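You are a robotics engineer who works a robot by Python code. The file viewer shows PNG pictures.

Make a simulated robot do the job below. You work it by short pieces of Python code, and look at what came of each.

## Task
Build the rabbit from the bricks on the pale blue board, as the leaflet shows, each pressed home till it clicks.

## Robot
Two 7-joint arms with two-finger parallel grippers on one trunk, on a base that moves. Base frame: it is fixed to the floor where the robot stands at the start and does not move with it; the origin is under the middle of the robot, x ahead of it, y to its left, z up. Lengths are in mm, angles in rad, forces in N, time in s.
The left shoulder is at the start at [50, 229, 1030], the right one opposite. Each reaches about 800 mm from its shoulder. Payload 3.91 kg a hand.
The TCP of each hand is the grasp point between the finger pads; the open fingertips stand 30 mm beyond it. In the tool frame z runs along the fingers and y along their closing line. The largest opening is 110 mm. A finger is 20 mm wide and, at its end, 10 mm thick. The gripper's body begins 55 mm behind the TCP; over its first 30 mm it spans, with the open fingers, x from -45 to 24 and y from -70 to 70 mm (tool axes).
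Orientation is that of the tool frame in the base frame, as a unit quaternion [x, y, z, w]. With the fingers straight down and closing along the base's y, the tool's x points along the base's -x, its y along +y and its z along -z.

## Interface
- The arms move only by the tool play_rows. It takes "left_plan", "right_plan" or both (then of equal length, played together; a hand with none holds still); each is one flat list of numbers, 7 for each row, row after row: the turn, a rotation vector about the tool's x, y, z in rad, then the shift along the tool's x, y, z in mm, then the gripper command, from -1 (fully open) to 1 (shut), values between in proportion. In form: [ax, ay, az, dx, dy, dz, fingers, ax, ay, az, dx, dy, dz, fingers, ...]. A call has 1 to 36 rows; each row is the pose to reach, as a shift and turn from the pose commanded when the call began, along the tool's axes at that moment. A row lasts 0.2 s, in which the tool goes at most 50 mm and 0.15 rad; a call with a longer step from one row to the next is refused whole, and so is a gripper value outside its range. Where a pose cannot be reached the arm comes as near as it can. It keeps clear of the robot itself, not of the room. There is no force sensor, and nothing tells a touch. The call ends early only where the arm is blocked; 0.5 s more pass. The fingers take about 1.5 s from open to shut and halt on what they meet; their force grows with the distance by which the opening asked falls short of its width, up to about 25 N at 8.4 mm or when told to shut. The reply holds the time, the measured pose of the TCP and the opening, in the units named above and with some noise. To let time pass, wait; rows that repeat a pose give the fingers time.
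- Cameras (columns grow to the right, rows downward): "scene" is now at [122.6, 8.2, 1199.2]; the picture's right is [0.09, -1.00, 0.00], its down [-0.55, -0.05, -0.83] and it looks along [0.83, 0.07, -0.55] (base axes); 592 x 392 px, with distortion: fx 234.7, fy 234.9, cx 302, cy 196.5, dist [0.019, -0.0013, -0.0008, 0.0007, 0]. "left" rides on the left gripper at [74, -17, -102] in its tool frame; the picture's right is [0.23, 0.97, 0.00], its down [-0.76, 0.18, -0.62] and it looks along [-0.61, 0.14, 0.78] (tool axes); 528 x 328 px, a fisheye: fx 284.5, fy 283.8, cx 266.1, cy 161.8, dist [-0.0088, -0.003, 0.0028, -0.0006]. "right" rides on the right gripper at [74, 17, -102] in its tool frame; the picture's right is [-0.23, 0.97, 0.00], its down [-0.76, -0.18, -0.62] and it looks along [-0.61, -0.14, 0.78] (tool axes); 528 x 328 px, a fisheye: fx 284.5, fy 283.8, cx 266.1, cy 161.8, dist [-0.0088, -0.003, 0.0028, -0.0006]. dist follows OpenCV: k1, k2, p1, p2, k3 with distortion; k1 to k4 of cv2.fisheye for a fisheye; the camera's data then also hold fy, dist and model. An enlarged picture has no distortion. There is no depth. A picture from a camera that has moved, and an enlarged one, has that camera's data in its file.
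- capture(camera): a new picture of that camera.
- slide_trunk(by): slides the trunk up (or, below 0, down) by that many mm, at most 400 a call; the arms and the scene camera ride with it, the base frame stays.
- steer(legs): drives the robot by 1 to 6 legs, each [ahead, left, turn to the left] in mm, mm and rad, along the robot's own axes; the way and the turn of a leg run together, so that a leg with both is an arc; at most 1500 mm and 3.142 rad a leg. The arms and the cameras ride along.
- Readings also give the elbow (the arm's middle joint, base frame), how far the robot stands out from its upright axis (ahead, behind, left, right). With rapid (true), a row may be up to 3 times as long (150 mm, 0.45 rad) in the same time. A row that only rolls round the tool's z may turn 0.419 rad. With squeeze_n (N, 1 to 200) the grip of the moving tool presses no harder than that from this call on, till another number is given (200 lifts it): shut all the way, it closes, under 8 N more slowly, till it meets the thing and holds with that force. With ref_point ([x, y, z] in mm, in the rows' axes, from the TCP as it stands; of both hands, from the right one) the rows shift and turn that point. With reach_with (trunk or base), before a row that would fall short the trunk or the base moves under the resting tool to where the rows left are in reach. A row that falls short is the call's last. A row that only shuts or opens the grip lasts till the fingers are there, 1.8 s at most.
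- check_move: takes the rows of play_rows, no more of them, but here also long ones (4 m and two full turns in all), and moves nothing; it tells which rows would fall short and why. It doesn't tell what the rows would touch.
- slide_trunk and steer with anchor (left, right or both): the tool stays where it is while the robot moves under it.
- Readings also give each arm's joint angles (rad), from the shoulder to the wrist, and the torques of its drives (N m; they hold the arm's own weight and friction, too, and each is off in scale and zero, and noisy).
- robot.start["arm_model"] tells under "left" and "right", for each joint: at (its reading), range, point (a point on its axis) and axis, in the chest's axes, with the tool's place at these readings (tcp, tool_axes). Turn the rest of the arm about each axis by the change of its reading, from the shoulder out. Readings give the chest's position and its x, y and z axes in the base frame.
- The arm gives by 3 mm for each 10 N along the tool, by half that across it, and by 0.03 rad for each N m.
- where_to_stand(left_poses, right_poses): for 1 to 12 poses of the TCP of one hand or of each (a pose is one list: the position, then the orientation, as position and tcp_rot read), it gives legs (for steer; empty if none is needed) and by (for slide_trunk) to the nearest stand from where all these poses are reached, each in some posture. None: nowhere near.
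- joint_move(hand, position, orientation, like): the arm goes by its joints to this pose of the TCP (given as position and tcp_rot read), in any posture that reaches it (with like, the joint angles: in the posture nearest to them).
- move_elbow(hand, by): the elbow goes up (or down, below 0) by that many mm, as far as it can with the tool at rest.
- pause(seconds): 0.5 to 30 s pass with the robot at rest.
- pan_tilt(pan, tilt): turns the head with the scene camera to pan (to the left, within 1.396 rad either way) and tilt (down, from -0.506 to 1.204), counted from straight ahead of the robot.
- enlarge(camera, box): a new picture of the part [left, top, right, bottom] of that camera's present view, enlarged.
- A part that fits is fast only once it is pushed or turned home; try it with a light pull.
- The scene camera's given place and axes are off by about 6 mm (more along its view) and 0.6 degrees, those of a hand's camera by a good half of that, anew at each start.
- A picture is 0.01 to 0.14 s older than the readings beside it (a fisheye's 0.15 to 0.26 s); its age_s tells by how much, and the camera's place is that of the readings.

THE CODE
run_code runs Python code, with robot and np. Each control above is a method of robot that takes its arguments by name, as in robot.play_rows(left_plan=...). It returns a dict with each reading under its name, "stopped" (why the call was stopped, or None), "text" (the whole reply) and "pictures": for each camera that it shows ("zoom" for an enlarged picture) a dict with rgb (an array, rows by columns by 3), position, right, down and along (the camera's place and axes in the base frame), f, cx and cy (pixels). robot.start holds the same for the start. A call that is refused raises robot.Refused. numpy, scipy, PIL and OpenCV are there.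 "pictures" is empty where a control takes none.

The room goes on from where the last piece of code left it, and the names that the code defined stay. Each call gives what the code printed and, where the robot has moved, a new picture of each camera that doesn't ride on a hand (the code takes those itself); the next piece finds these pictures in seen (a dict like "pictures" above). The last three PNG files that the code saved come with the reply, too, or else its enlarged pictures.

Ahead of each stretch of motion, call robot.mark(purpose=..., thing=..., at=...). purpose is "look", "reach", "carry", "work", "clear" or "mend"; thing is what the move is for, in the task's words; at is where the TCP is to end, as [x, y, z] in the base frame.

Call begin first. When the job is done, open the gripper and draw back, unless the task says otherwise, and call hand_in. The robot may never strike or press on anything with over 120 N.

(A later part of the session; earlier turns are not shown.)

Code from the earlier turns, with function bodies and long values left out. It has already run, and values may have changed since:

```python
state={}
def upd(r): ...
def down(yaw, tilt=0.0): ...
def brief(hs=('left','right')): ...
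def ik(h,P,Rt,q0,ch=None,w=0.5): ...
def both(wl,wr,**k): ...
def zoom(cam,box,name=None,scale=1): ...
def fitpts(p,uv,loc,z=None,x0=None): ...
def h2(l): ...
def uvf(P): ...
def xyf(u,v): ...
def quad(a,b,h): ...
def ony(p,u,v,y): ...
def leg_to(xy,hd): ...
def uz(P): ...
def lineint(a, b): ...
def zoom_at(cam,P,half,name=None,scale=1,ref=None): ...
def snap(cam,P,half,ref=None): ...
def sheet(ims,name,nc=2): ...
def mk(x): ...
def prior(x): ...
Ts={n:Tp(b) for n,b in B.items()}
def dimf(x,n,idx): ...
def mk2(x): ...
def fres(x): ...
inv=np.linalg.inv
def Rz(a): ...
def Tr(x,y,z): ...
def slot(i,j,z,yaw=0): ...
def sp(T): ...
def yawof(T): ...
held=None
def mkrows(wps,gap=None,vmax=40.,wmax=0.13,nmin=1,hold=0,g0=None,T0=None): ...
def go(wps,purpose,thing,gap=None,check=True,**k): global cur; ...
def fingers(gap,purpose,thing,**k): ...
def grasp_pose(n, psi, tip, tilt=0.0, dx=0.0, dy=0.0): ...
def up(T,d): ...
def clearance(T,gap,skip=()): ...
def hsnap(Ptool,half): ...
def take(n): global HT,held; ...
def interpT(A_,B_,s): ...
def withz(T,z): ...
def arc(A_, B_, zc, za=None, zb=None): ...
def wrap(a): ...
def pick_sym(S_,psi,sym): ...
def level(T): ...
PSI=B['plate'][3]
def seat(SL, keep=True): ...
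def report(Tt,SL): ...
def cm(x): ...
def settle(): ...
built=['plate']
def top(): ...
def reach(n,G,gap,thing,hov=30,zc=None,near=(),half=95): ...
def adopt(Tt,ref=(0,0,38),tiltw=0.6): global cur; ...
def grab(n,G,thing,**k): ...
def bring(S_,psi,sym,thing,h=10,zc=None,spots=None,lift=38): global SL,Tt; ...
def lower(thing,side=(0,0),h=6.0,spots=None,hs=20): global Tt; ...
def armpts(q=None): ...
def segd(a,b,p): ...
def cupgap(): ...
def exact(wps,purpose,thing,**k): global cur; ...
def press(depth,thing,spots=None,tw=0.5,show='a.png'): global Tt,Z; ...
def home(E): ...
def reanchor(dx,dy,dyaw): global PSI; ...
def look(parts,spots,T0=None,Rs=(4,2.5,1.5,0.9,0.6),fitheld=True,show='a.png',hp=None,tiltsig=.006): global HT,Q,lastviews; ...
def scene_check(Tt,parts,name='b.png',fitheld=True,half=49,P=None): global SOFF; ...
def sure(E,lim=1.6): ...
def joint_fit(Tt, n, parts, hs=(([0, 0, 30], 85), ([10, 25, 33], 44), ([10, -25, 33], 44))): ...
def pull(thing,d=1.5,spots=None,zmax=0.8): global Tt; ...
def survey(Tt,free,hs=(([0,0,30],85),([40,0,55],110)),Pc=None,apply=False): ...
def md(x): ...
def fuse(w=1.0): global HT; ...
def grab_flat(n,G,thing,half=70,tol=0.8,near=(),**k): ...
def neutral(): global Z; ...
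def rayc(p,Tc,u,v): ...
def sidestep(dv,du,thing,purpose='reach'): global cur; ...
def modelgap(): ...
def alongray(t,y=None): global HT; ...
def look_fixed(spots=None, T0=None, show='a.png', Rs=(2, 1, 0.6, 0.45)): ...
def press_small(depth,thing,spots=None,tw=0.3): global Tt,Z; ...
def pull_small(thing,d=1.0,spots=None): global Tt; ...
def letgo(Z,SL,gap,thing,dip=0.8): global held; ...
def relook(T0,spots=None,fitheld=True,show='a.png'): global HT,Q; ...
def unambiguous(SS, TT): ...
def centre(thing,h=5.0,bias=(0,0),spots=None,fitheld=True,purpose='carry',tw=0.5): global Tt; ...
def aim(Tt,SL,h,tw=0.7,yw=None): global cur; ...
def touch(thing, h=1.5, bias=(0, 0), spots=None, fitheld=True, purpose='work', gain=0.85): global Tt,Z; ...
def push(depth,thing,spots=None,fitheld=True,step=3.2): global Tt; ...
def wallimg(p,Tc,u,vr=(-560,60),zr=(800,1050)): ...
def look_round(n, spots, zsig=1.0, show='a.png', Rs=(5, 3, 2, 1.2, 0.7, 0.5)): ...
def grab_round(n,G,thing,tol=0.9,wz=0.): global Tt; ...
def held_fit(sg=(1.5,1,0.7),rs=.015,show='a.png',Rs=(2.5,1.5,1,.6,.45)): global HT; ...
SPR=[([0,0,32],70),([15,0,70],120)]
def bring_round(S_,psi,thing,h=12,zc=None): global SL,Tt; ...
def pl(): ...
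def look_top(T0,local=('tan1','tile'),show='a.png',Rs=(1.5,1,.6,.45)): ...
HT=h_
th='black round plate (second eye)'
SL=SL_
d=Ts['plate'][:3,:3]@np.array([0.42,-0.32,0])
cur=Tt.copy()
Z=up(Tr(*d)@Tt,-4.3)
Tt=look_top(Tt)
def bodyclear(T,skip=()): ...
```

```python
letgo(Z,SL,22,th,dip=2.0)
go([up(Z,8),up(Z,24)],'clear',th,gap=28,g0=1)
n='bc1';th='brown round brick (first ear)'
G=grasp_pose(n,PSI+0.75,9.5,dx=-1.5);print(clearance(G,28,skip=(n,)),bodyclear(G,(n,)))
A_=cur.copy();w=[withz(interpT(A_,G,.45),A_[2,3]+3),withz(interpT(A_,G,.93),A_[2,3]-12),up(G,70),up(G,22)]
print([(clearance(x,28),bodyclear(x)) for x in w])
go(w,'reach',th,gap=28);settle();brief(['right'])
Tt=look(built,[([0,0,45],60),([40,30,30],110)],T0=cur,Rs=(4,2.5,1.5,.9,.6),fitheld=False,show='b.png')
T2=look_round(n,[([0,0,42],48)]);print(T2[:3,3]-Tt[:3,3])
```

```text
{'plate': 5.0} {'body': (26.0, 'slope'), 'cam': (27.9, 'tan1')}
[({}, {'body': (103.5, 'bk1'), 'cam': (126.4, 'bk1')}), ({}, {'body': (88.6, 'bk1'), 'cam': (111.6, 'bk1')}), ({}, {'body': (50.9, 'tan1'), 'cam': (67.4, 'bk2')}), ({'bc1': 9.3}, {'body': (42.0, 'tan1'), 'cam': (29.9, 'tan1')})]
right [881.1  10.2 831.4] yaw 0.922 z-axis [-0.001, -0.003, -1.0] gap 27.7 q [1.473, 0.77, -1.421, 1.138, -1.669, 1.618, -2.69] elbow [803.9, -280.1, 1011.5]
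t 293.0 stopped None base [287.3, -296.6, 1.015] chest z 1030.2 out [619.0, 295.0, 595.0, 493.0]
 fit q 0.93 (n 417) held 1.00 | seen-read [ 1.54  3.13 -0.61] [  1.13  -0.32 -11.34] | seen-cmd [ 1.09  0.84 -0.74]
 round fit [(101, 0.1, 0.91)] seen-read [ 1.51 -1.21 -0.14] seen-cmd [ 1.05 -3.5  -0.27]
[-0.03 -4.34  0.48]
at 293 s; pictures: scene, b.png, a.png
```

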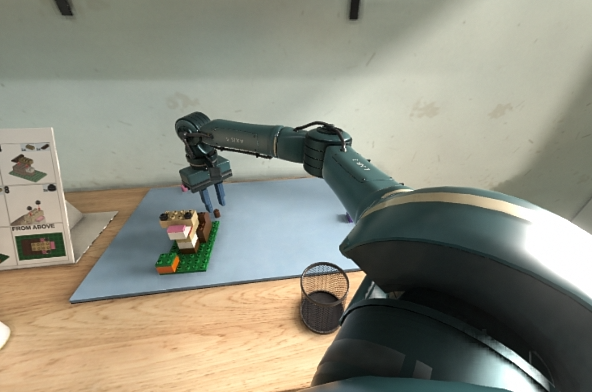

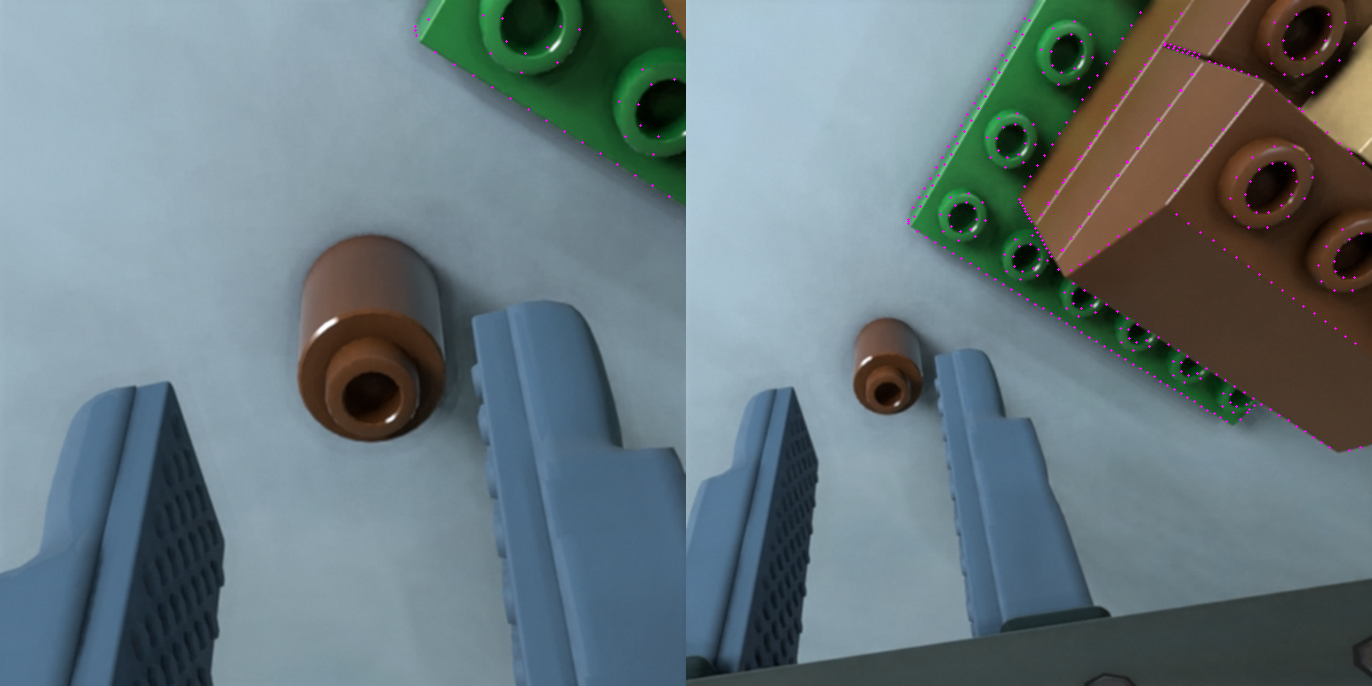

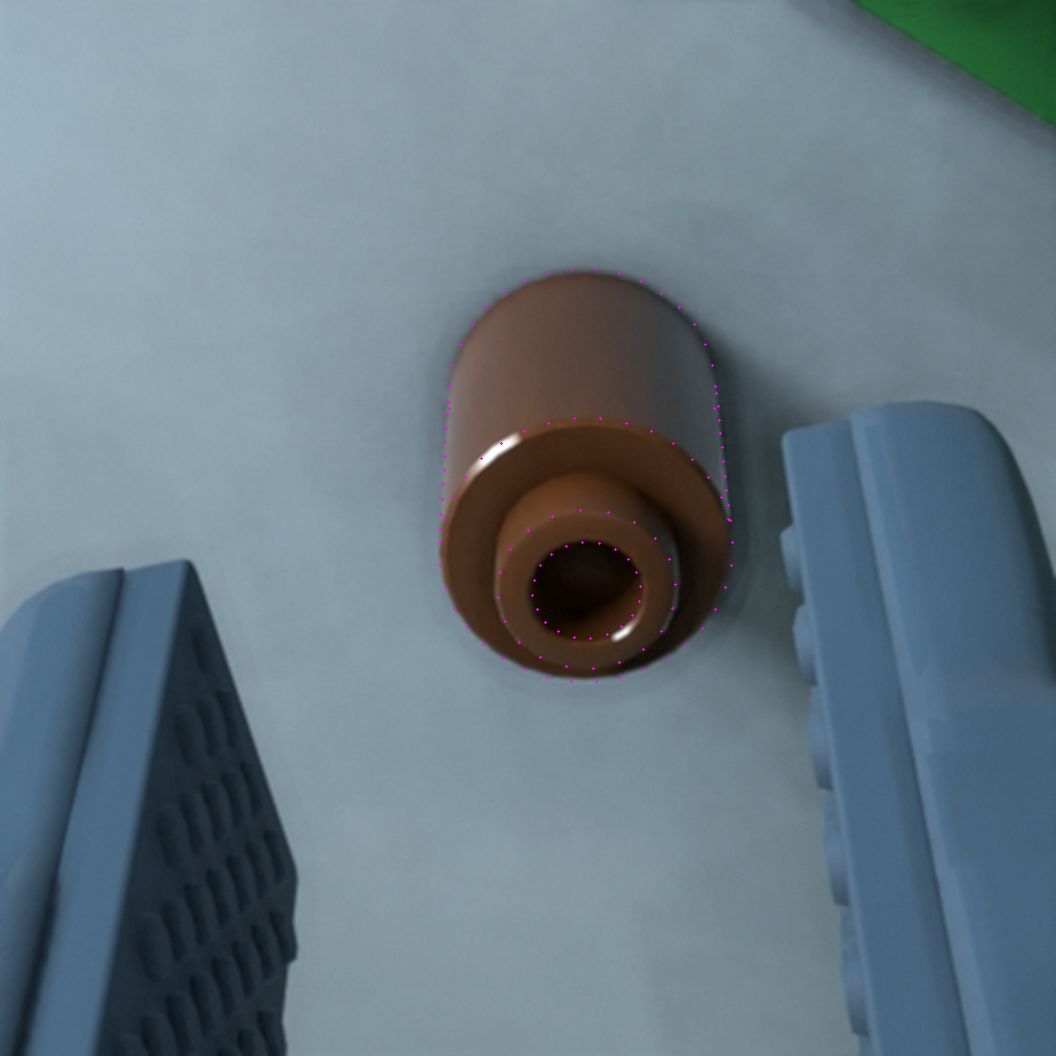

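```python
Gm=Tr(*(Tt[:3,3]-T2[:3,3]))@G;print(clearance(Gm,28,skip=(n,)),bodyclear(Gm,(n,)))
adopt(T2,ref=(0,0,30),tiltw=0.5)
go([up(G,15),up(G,6),G],'reach',th,vmax=10);settle()
Tt=look_round(n,[([0,0,28],44)],show='a.png',Rs=(3,2,1.2,.7,.5))
e=ap(inv(G),ap(Tt,np.array([[0,0,30.]])))[0]-[0,0,30];print(' tips off (tool axes)',e)
adopt(Tt,ref=(0,0,30),tiltw=0)
if abs(e[2])>1.5 or np.abs(e[:2]).max()>1.6: exact([G],'reach',th)
fingers(0,'reach',th);settle();take(n);print(' gap',state['right_finger_gap'],'in hand',HT[:3,3])
held_fit(show='c.png');brief(['right'])
```

```text
{'plate': 5.8} {'body': (25.5, 'slope'), 'cam': (23.6, 'tan1')}
 seen-cmd rot (base axes, mrad) [-5.38  0.75 -7.45]
 round fit [(105, 0.09, 0.88)] seen-read [1.04 0.36 0.08] seen-cmd [0.65 0.75 0.65]
 tips off (tool axes) [-0.87 -0.1  -0.65]
 seen-cmd rot (base axes, mrad) [-3.74  1.99 -7.28]
 gap 14.5 in hand [ 2.37  0.08 40.15]
 held fit [(0, 'bc1', 85, 0.1, 0.84)] [ 2.17 -0.1  40.19] [ 7.99 -2.56]
right [880.6  13.6 811.1] yaw 0.922 z-axis [-0.001, -0.003, -1.0] gap 14.5 q [1.44, 0.754, -1.429, 1.115, -1.679, 1.578, -2.695] elbow [799.0, -274.4, 1004.0]
t 295.9 stopped None base [287.3, -296.6, 1.015] chest z 1030.2 out [622.0, 295.0, 595.0, 489.0]
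at 296 s; pictures: scene, a.png, c.png
```

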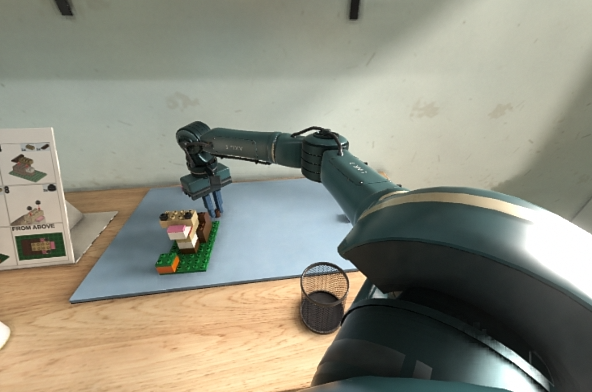

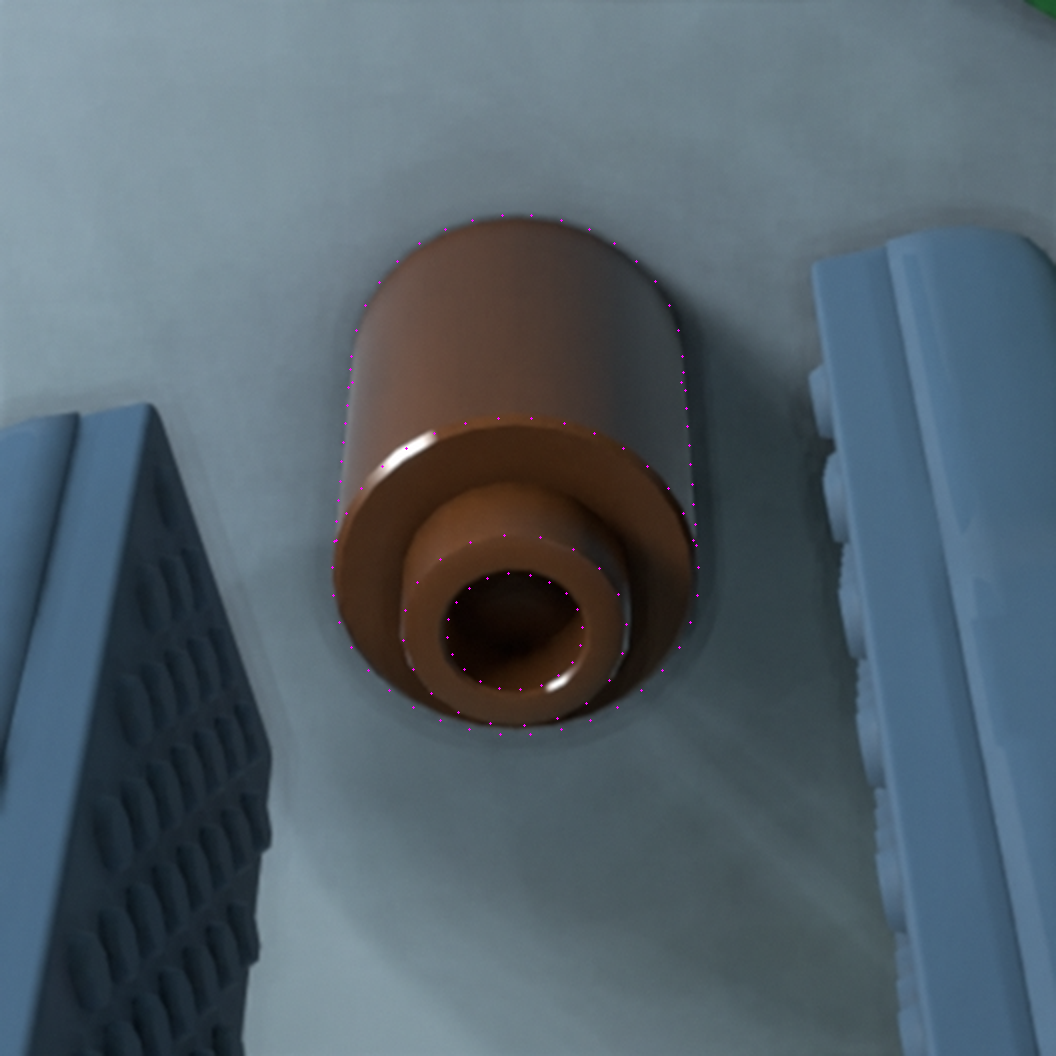

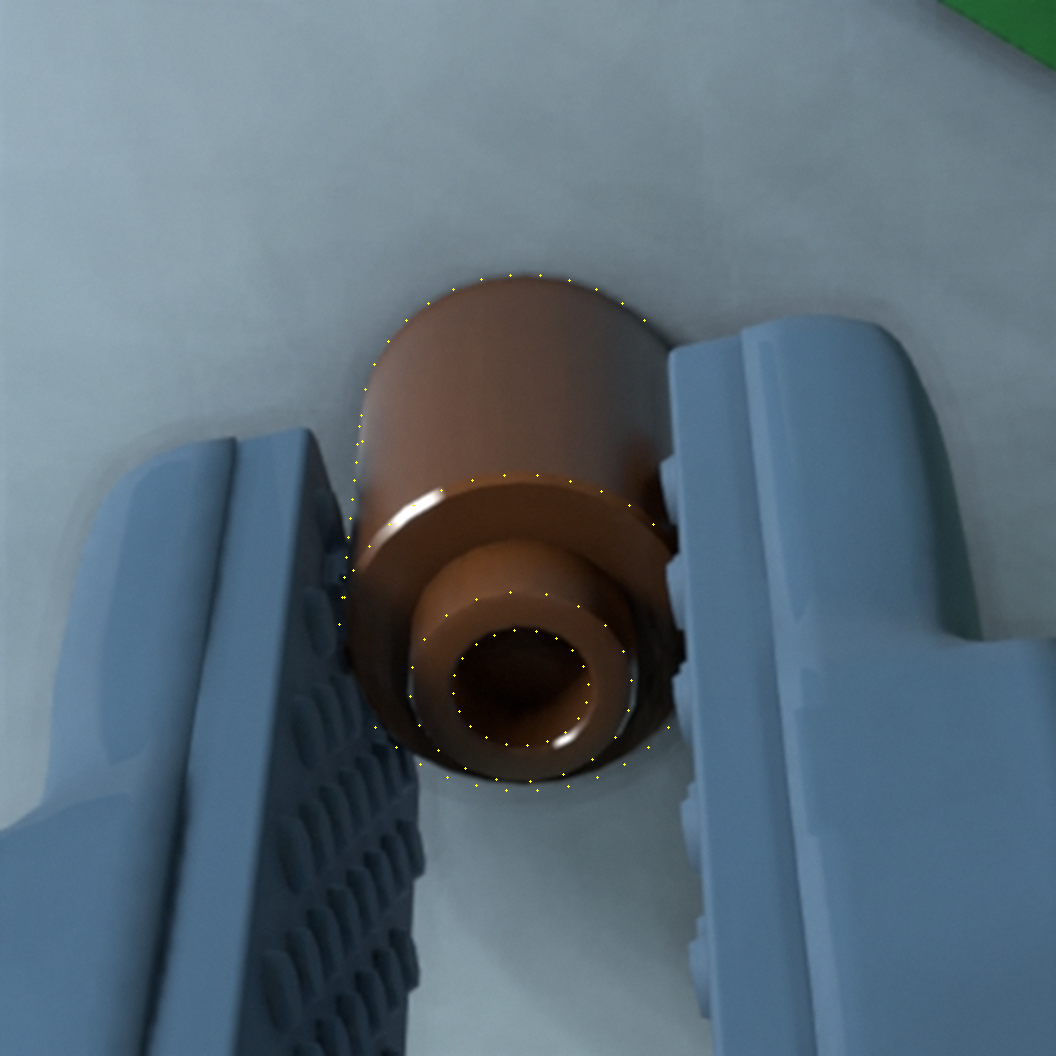

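```python
S_=slot(5,1,108.8+.8);SL=pick_sym(S_,PSI,360);H=up(seat(SL,False),12);print(H[:3,3],clearance(seat(SL,False),15.6))
robot.mark(purpose='carry',thing=th,at=[float(v) for v in H[:3,3]])
z0=state['chest position'][2];r=upd(robot.slide_trunk(by=70));print(r['stopped'],state['chest position'][2]-z0);brief(['right'])
cur=up(cur,70)
zc=H[2,3]+12
w=[withz(interpT(cur,H,.08),zc-22),withz(interpT(cur,H,.4),zc),withz(interpT(cur,H,.9),zc),H]
print([(x[:3,3].round(),bodyclear(x)) for x in w])
go(w,'carry',th);settle();brief(['right'])
held_fit(sg=(.7,.5,.4),show='c.png',Rs=(1.2,.8,.5))
SPE=[([3,0,40],70),([15,0,70],120)]
Tt=look(built,SPE,T0=cur,Rs=(6,4,2.5,1.2,.7,.5),fitheld=False,show=None)
vs,Tc,TT,nm=lastviews;sheet([overlay(p,Tc[0],TT[0],built+[held],1.3,{held:(255,255,0)}) for p in vs],'a.png');pl();report(Tt,SL);_=scene_check(Tt,built)
```

```text
[758.44  55.15 932.09] {'tan1': 6.1, 'bk1': 3.8}
None 71.09999999999991
right [880.3  14.3 879.2] yaw 0.922 z-axis [-0.001, -0.003, -1.0] gap 14.5 q [1.442, 0.754, -1.438, 1.115, -1.676, 1.571, -2.695] elbow [800.4, -274.5, 1072.5]
t 297.5 stopped None base [287.3, -296.6, 1.015] chest z 1101.3 out [622.0, 295.0, 595.0, 489.0]
[(array([873.,  17., 922.]), {'body': (86.7, 'bk1'), 'cam': (109.7, 'bk1')}), (array([833.,  30., 944.]), {'body': (108.5, 'bk1'), 'cam': (131.8, 'bk1')}), (array([771.,  51., 944.]), {'body': (108.2, 'bk1'), 'cam': (131.8, 'bk1')}), (array([758.,  55., 932.]), {'body': (96.2, 'bk1'), 'cam': (119.8, 'bk1')})]
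right [757.3  55.6 931.7] yaw 0.186 z-axis [-0.004, -0.0, -1.0] gap 14.5 q [1.501, 0.641, -1.395, 1.379, -1.648, 1.693, -1.585] elbow [791.0, -237.1, 1087.7]
t 300.1 stopped None base [287.3, -296.6, 1.015] chest z 1101.3 out [603.0, 295.0, 595.0, 466.0]
 held fit [(0, 'bc1', 85, 0.09, 0.85)] [ 2.06 -0.15 40.23] [-0.1 -0.8]
 fit q 0.81 (n 1386) held 1.00 | seen-read [0.86 2.36 0.39] [ -2.14  -0.17 -13.57] | seen-cmd [-0.8   2.33 -0.64]
 in plate axes [-0.17  2.53 11.31]
 part in slot frame: xyz [-2.12  1.39 11.31] rot mrad [ 4.37  1.64 20.57]
 scene q 0.73: held is off by [0.18 0.35 0.47] [(0, 'bc1', 64, 0.13, 0.88)]
at 300 s; pictures: scene, c.png, a.png, b.png
```

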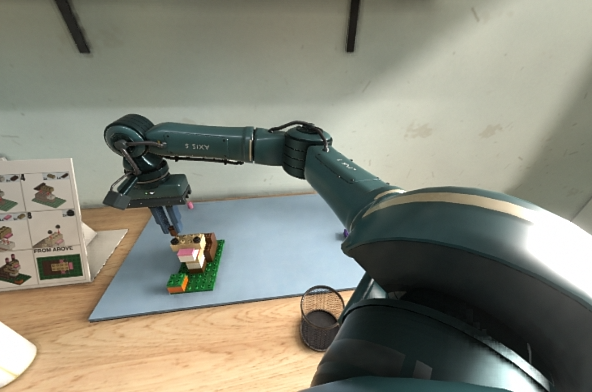

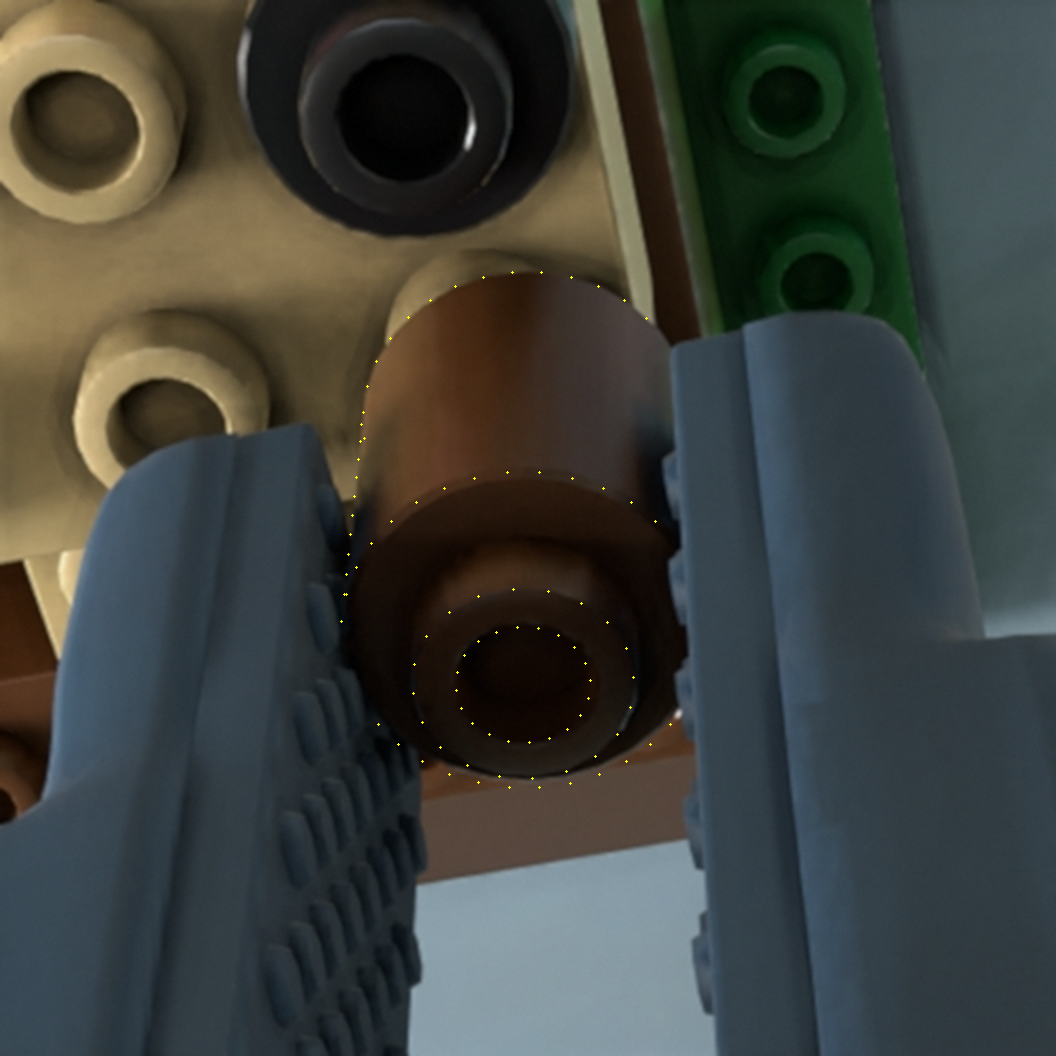

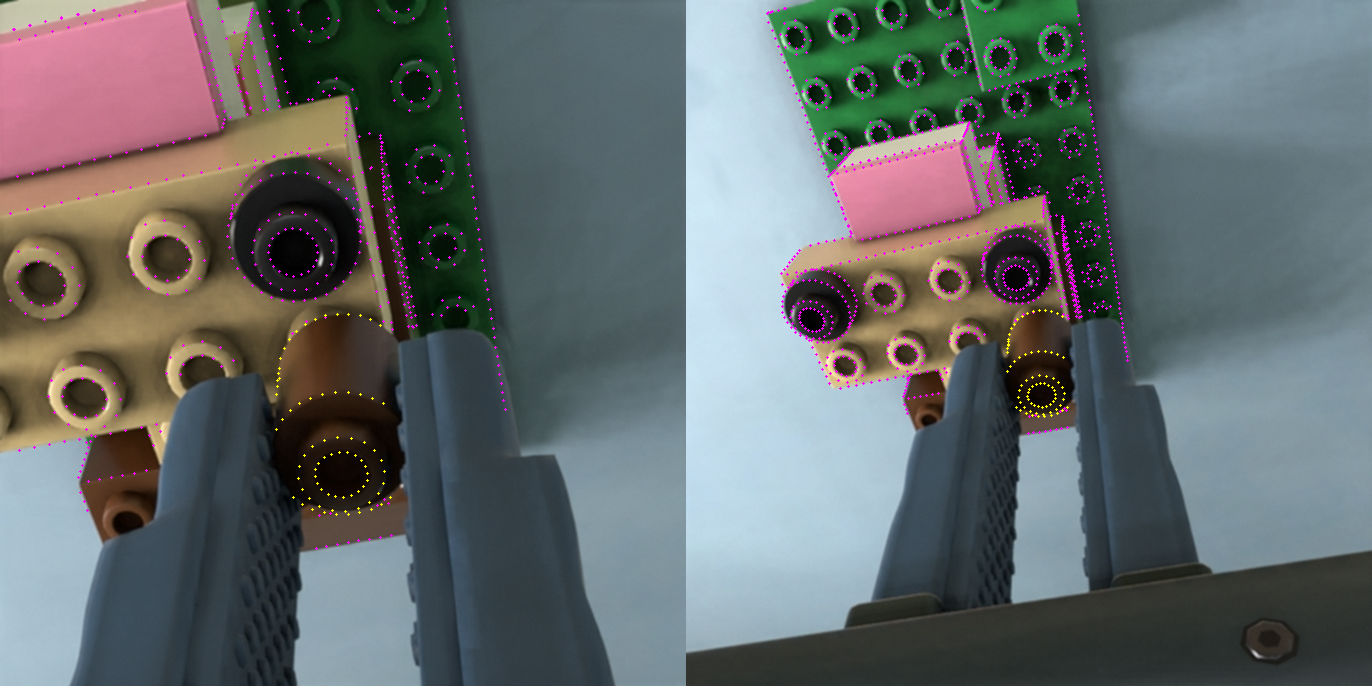

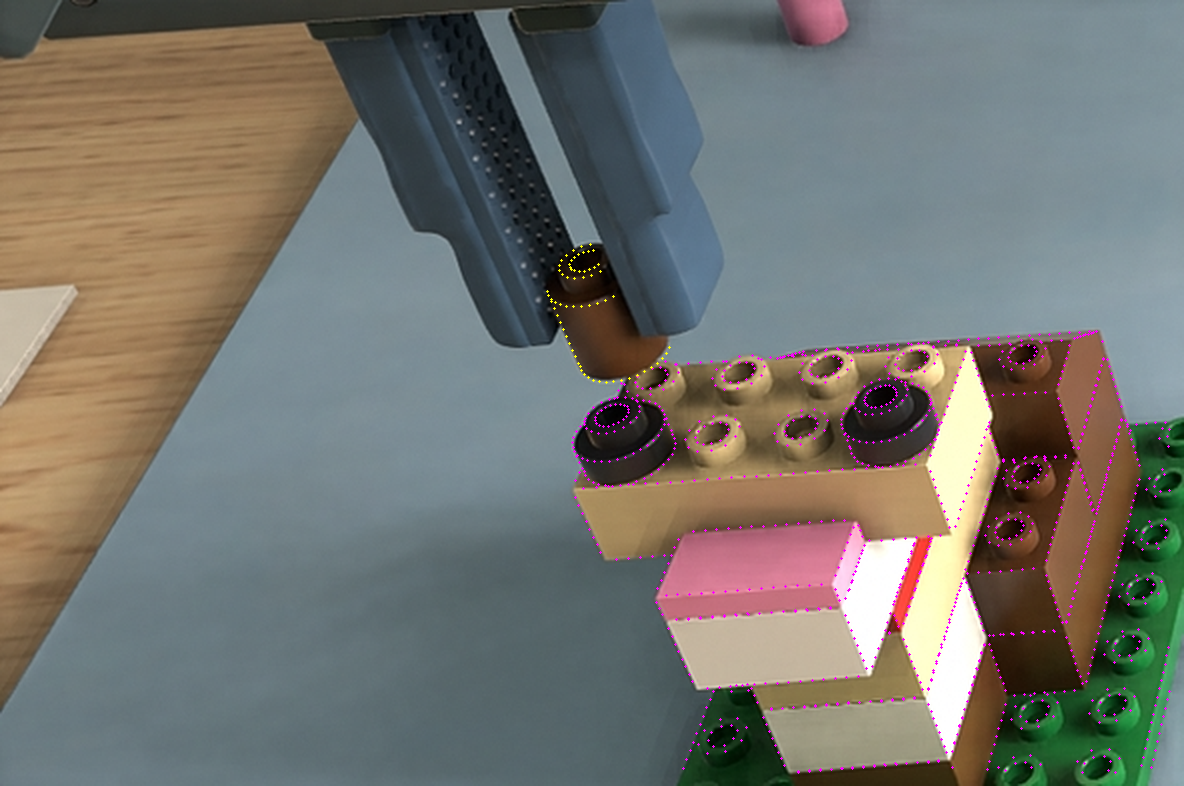

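```python
alongray(-0.95,y=-0.08);print(HT[:3,3]);pl()
SB=Tr(*(Ts['plate'][:3,:3]@[0.25,0,0]))@SL
exact([aim(Tt,SB,7.6,tw=0)],'carry',th);settle();brief(['right'])
SPR0=SPR;SPR=SPE
Tt=look_top(cur,local=('tan1','tile','bk1'));pl();_=scene_check(Tt,built)
```

```text
[ 2.49 -0.08 39.39]
 in plate axes [-0.6   2.58 12.16]
right [756.7  52.3 927.7] yaw 0.186 z-axis [-0.004, -0.0, -1.0] gap 14.5 q [1.494, 0.651, -1.396, 1.389, -1.651, 1.686, -1.585] elbow [789.6, -242.6, 1084.3]
t 301.2 stopped None base [287.3, -296.6, 1.015] chest z 1101.3 out [601.0, 295.0, 595.0, 469.0]
 fit q 0.82 (n 1363) held 1.00 | seen-read [ 1.45  1.6  -0.15] [ -2.16   0.57 -14.21] | seen-cmd [ 0.16 -0.62  0.58]
 local shift [-0.08 -0.06  0.04] [('tan1', 119, 0.09, 0.89), ('tile', 31, 0.22, 0.97), ('bk1', 80, 0.13, 0.81), ('tan1', 41, 0.1, 0.93), ('bk1', 74, 0.11, 0.92)]
 in plate axes [ 0.21 -0.7   8.22]
 scene q 0.73: held is off by [0.04 0.06 0.09] [(0, 'bc1', 65, 0.13, 0.85)]
at 301 s; pictures: scene, a.png, b.png
```

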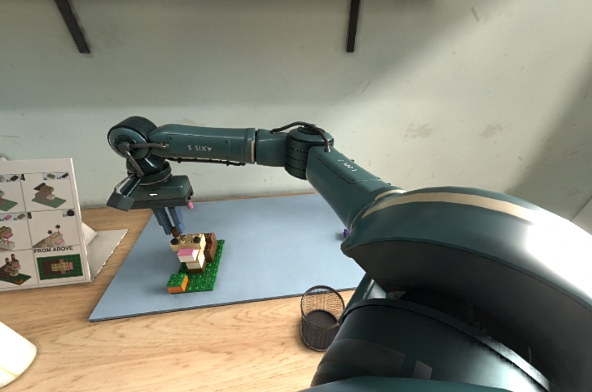

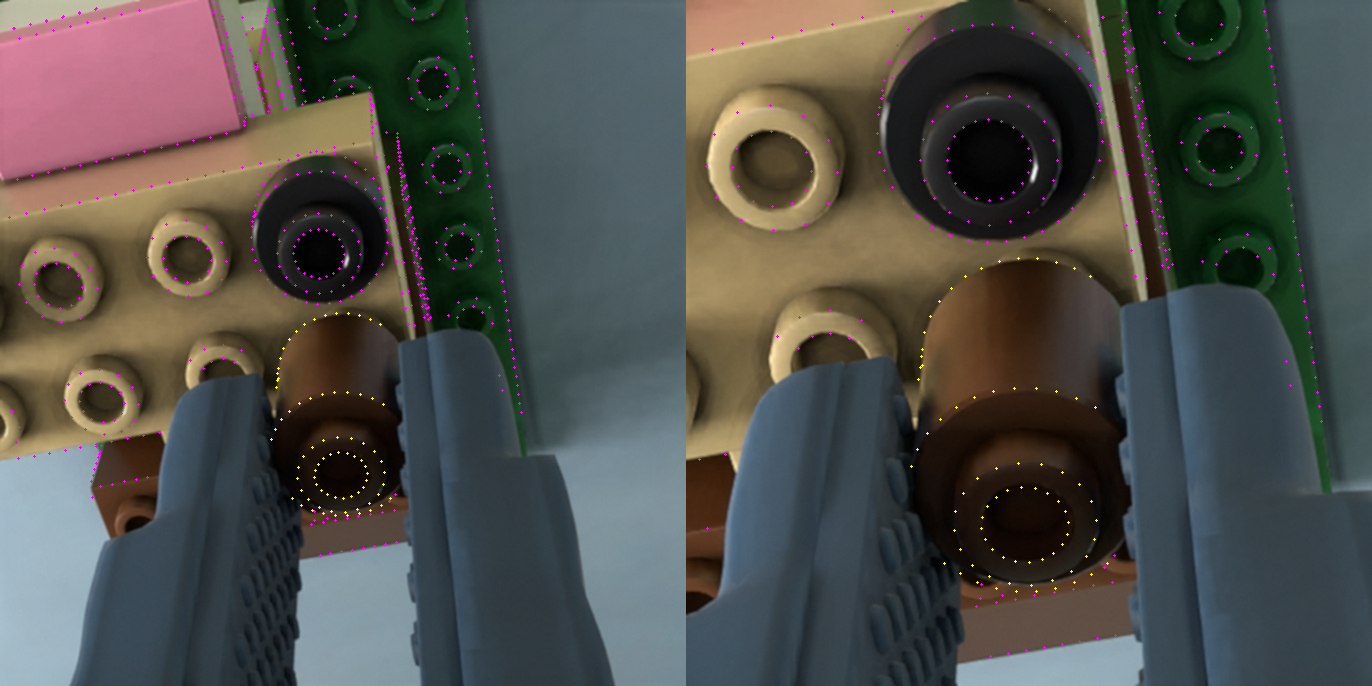

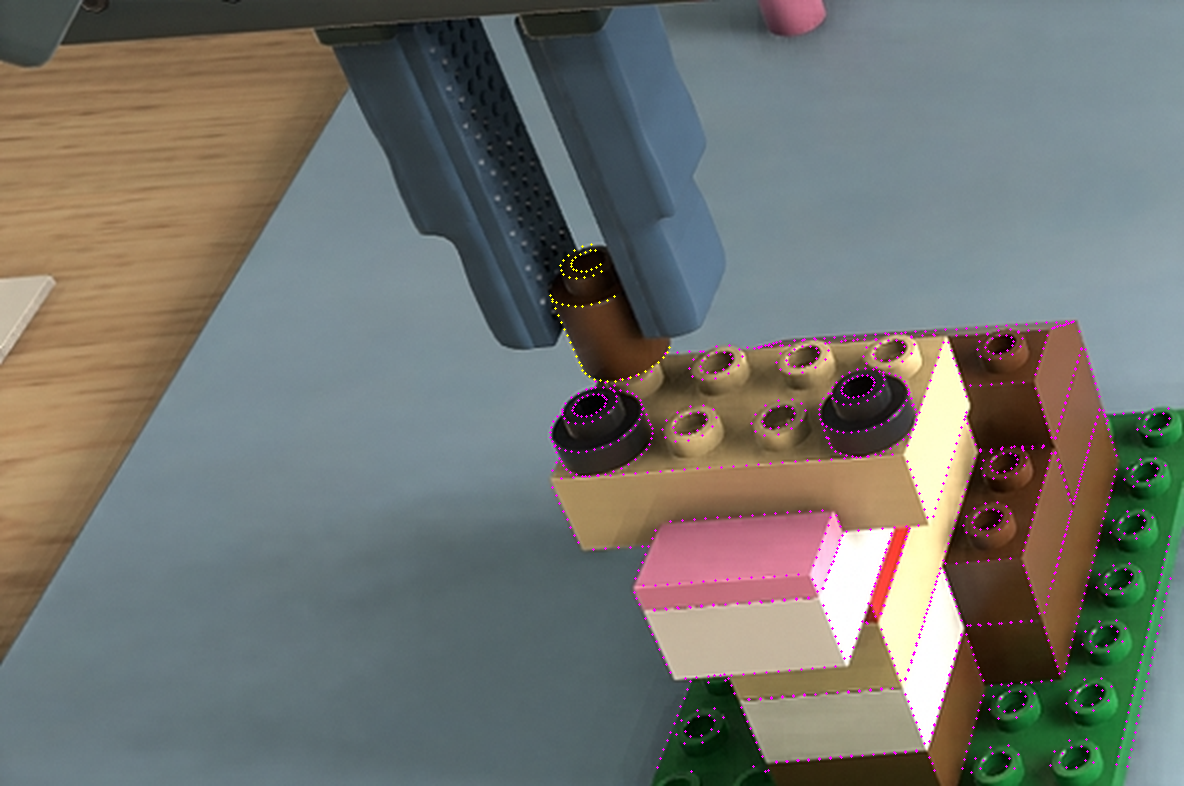

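```python
LOC=('tan1','tile','bk1')
d=Ts['plate'][:3,:3]@np.array([0.0,0.55,0]);cur=Tt.copy();Z=up(Tr(*d)@Tt,-8.2)
exact([up(Z,7.2),up(Z,5.3)],'carry',th);settle();Tt=look_top(cur,local=LOC);e=pl()
if np.hypot(e[0],e[1])<0.5:
    cur=Tt.copy();Z=up(Tr(*(Ts['plate'][:3,:3]@[-0.5*e[0],-0.5*e[1],0]))@Tt,-e[2])
    exact([up(Z,4.5),up(Z,3.2),up(Z,1.5)],'work',th+' (onto the stud)');settle();Tt=look_top(up(Z,3),local=LOC);pl()
```

```text
fit q 0.81 (n 1368) held 1.00 | seen-read [0.37 2.06 0.31] [ -3.31   0.05 -14.83] | seen-cmd [-0.2   0.73  0.52]
 local shift [-0.08 -0.06  0.04] [('tan1', 111, 0.08, 0.92), ('tile', 32, 0.15, 0.97), ('bk1', 82, 0.11, 0.83), ('tan1', 38, 0.11, 0.89), ('bk1', 82, 0.1, 0.91)]
 in plate axes [0.06 0.58 5.88]
at 302 s; pictures: scene, a.png
```

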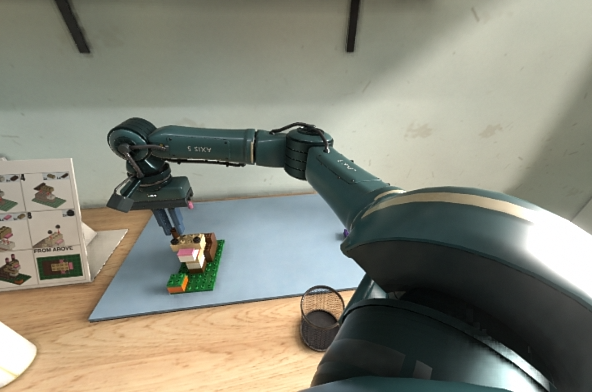

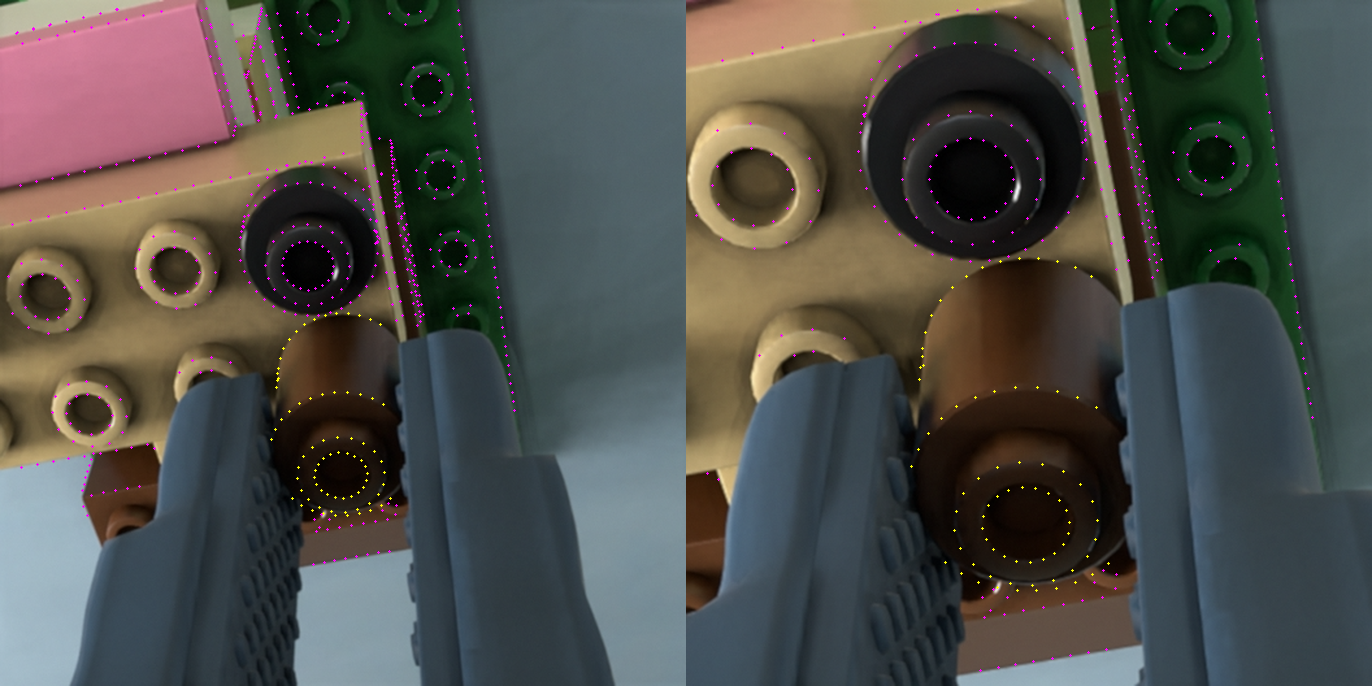

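```python
cur=Tt.copy();Z=up(Tr(*(Ts['plate'][:3,:3]@[0,-0.33,0]))@Tt,-5.7)
exact([up(Z,5.2),up(Z,4.5),up(Z,3.2),up(Z,1.5)],'work',th+' (onto the stud)');settle();Tt=look_top(up(Z,3),local=LOC);pl();_=scene_check(Tt,built)
```

```text
fit q 0.82 (n 1357) held 1.00 | seen-read [ 0.2   0.75 -0.08] [ -3.91  -0.83 -12.64] | seen-cmd [ 0.2  -0.23  1.62]
 local shift [-0.09 -0.07  0.04] [('tan1', 107, 0.1, 0.91), ('tile', 34, 0.11, 0.97), ('bk1', 83, 0.12, 0.77), ('tan1', 37, 0.1, 0.86), ('bk1', 83, 0.14, 0.89)]
 in plate axes [ 0.14 -0.01  3.33]
 scene q 0.74: held is off by [ 0.01 -0.06 -0.04] [(0, 'bc1', 61, 0.12, 0.87)]
at 304 s; pictures: scene, a.png, b.png
```

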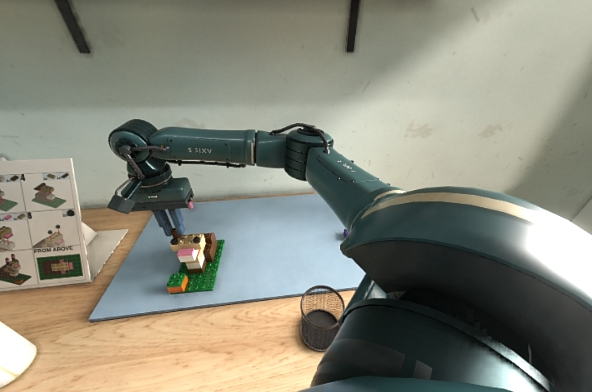

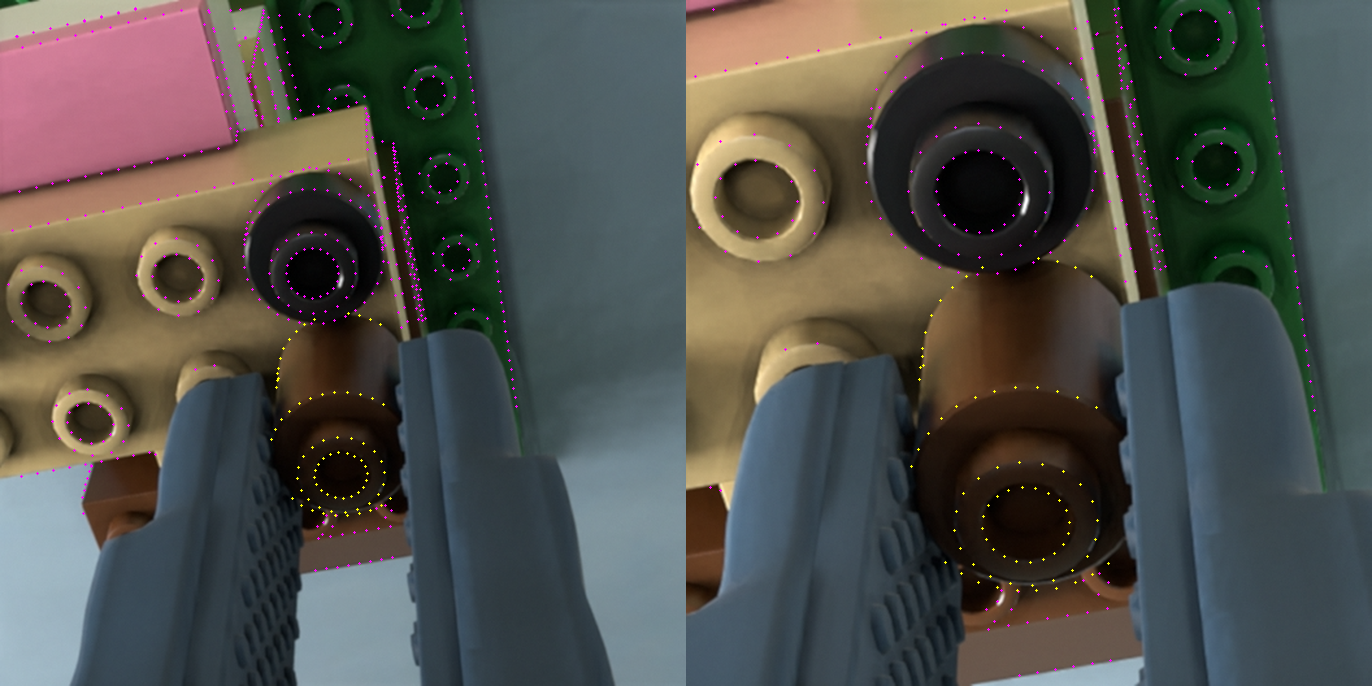

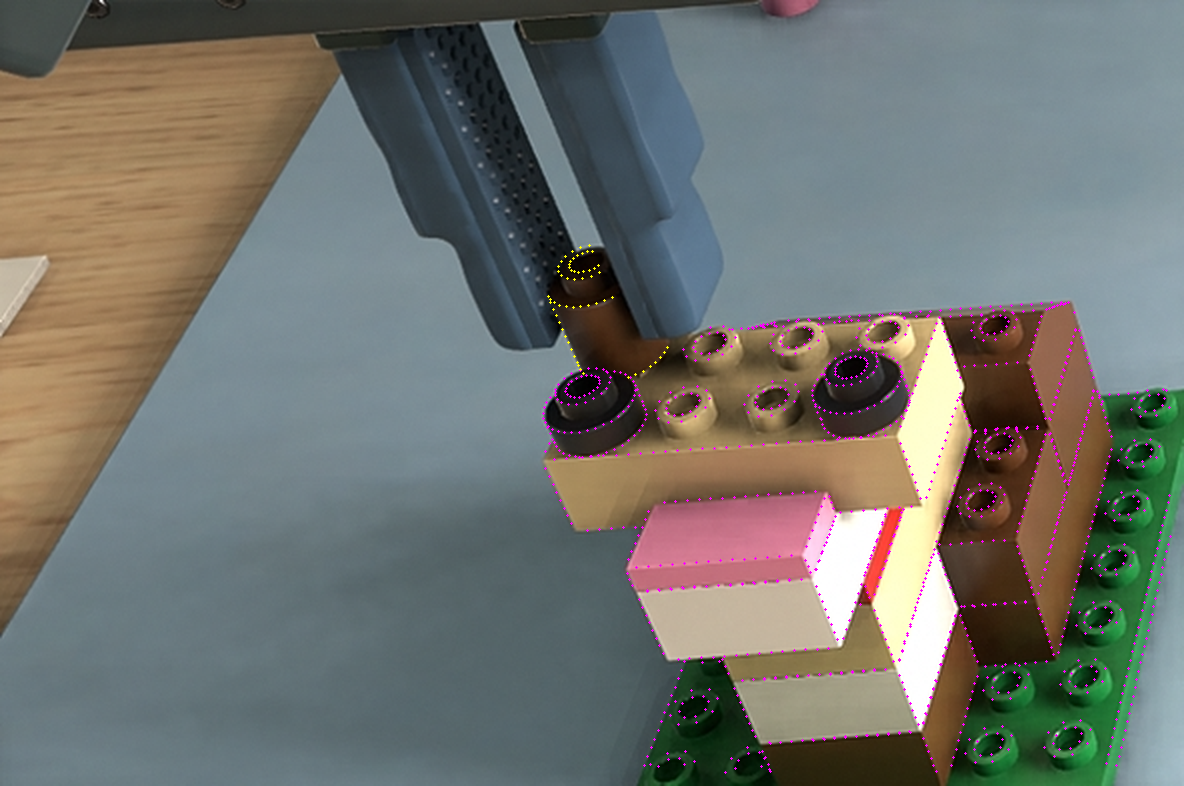

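```python
E=push(3.4,th,spots=SPR,fitheld=False);Tt=look_top(Tt,local=LOC);e=pl();print(state['right_finger_gap']);_=scene_check(Tt,built)
if abs(e[2])<0.6:
    neutral();ok=pull_small(th,d=0.7,spots=SPR)
```

```text
[11.64, -0.45, 4.08, 0.8, 0.34, -0.27, -0.04]
 fit q 0.82 (n 1384) held 1.00 | seen-read [0.54 0.27 0.97] [ -4.11  -0.12 -14.33] | seen-cmd [ 0.09 -0.3   3.55]
 part in slot frame: xyz [0.08 0.18 0.32] rot mrad [ 8.45  2.41 21.83]
 fit q 0.82 (n 1385) held 1.00 | seen-read [0.54 0.27 0.97] [ -4.12  -0.14 -14.34] | seen-cmd [ 0.09 -0.3   3.55]
 local shift [-0.07 -0.1   0.03] [('tan1', 102, 0.09, 0.91), ('tile', 36, 0.12, 1.0), ('bk1', 83, 0.11, 0.82), ('tan1', 35, 0.09, 0.89), ('bk1', 83, 0.13, 0.89)]
 in plate axes [ 0.1  -0.03  0.35]
14.5
 scene q 0.75: held is off by [ 0.03 -0.07 -0.03] [(0, 'bc1', 57, 0.15, 0.88)]
 fit q 0.81 (n 1386) held 1.00 | seen-read [1.87 2.55 0.28] [ -3.97  -1.62 -13.11] | seen-cmd [ 0.18 -0.23 -0.75]
 part in slot frame: xyz [0.11 0.18 0.3 ] rot mrad [ 5.41  2.11 20.08]
 HOLDS
at 306 s; pictures: scene, a.png, b.png, c.png
```

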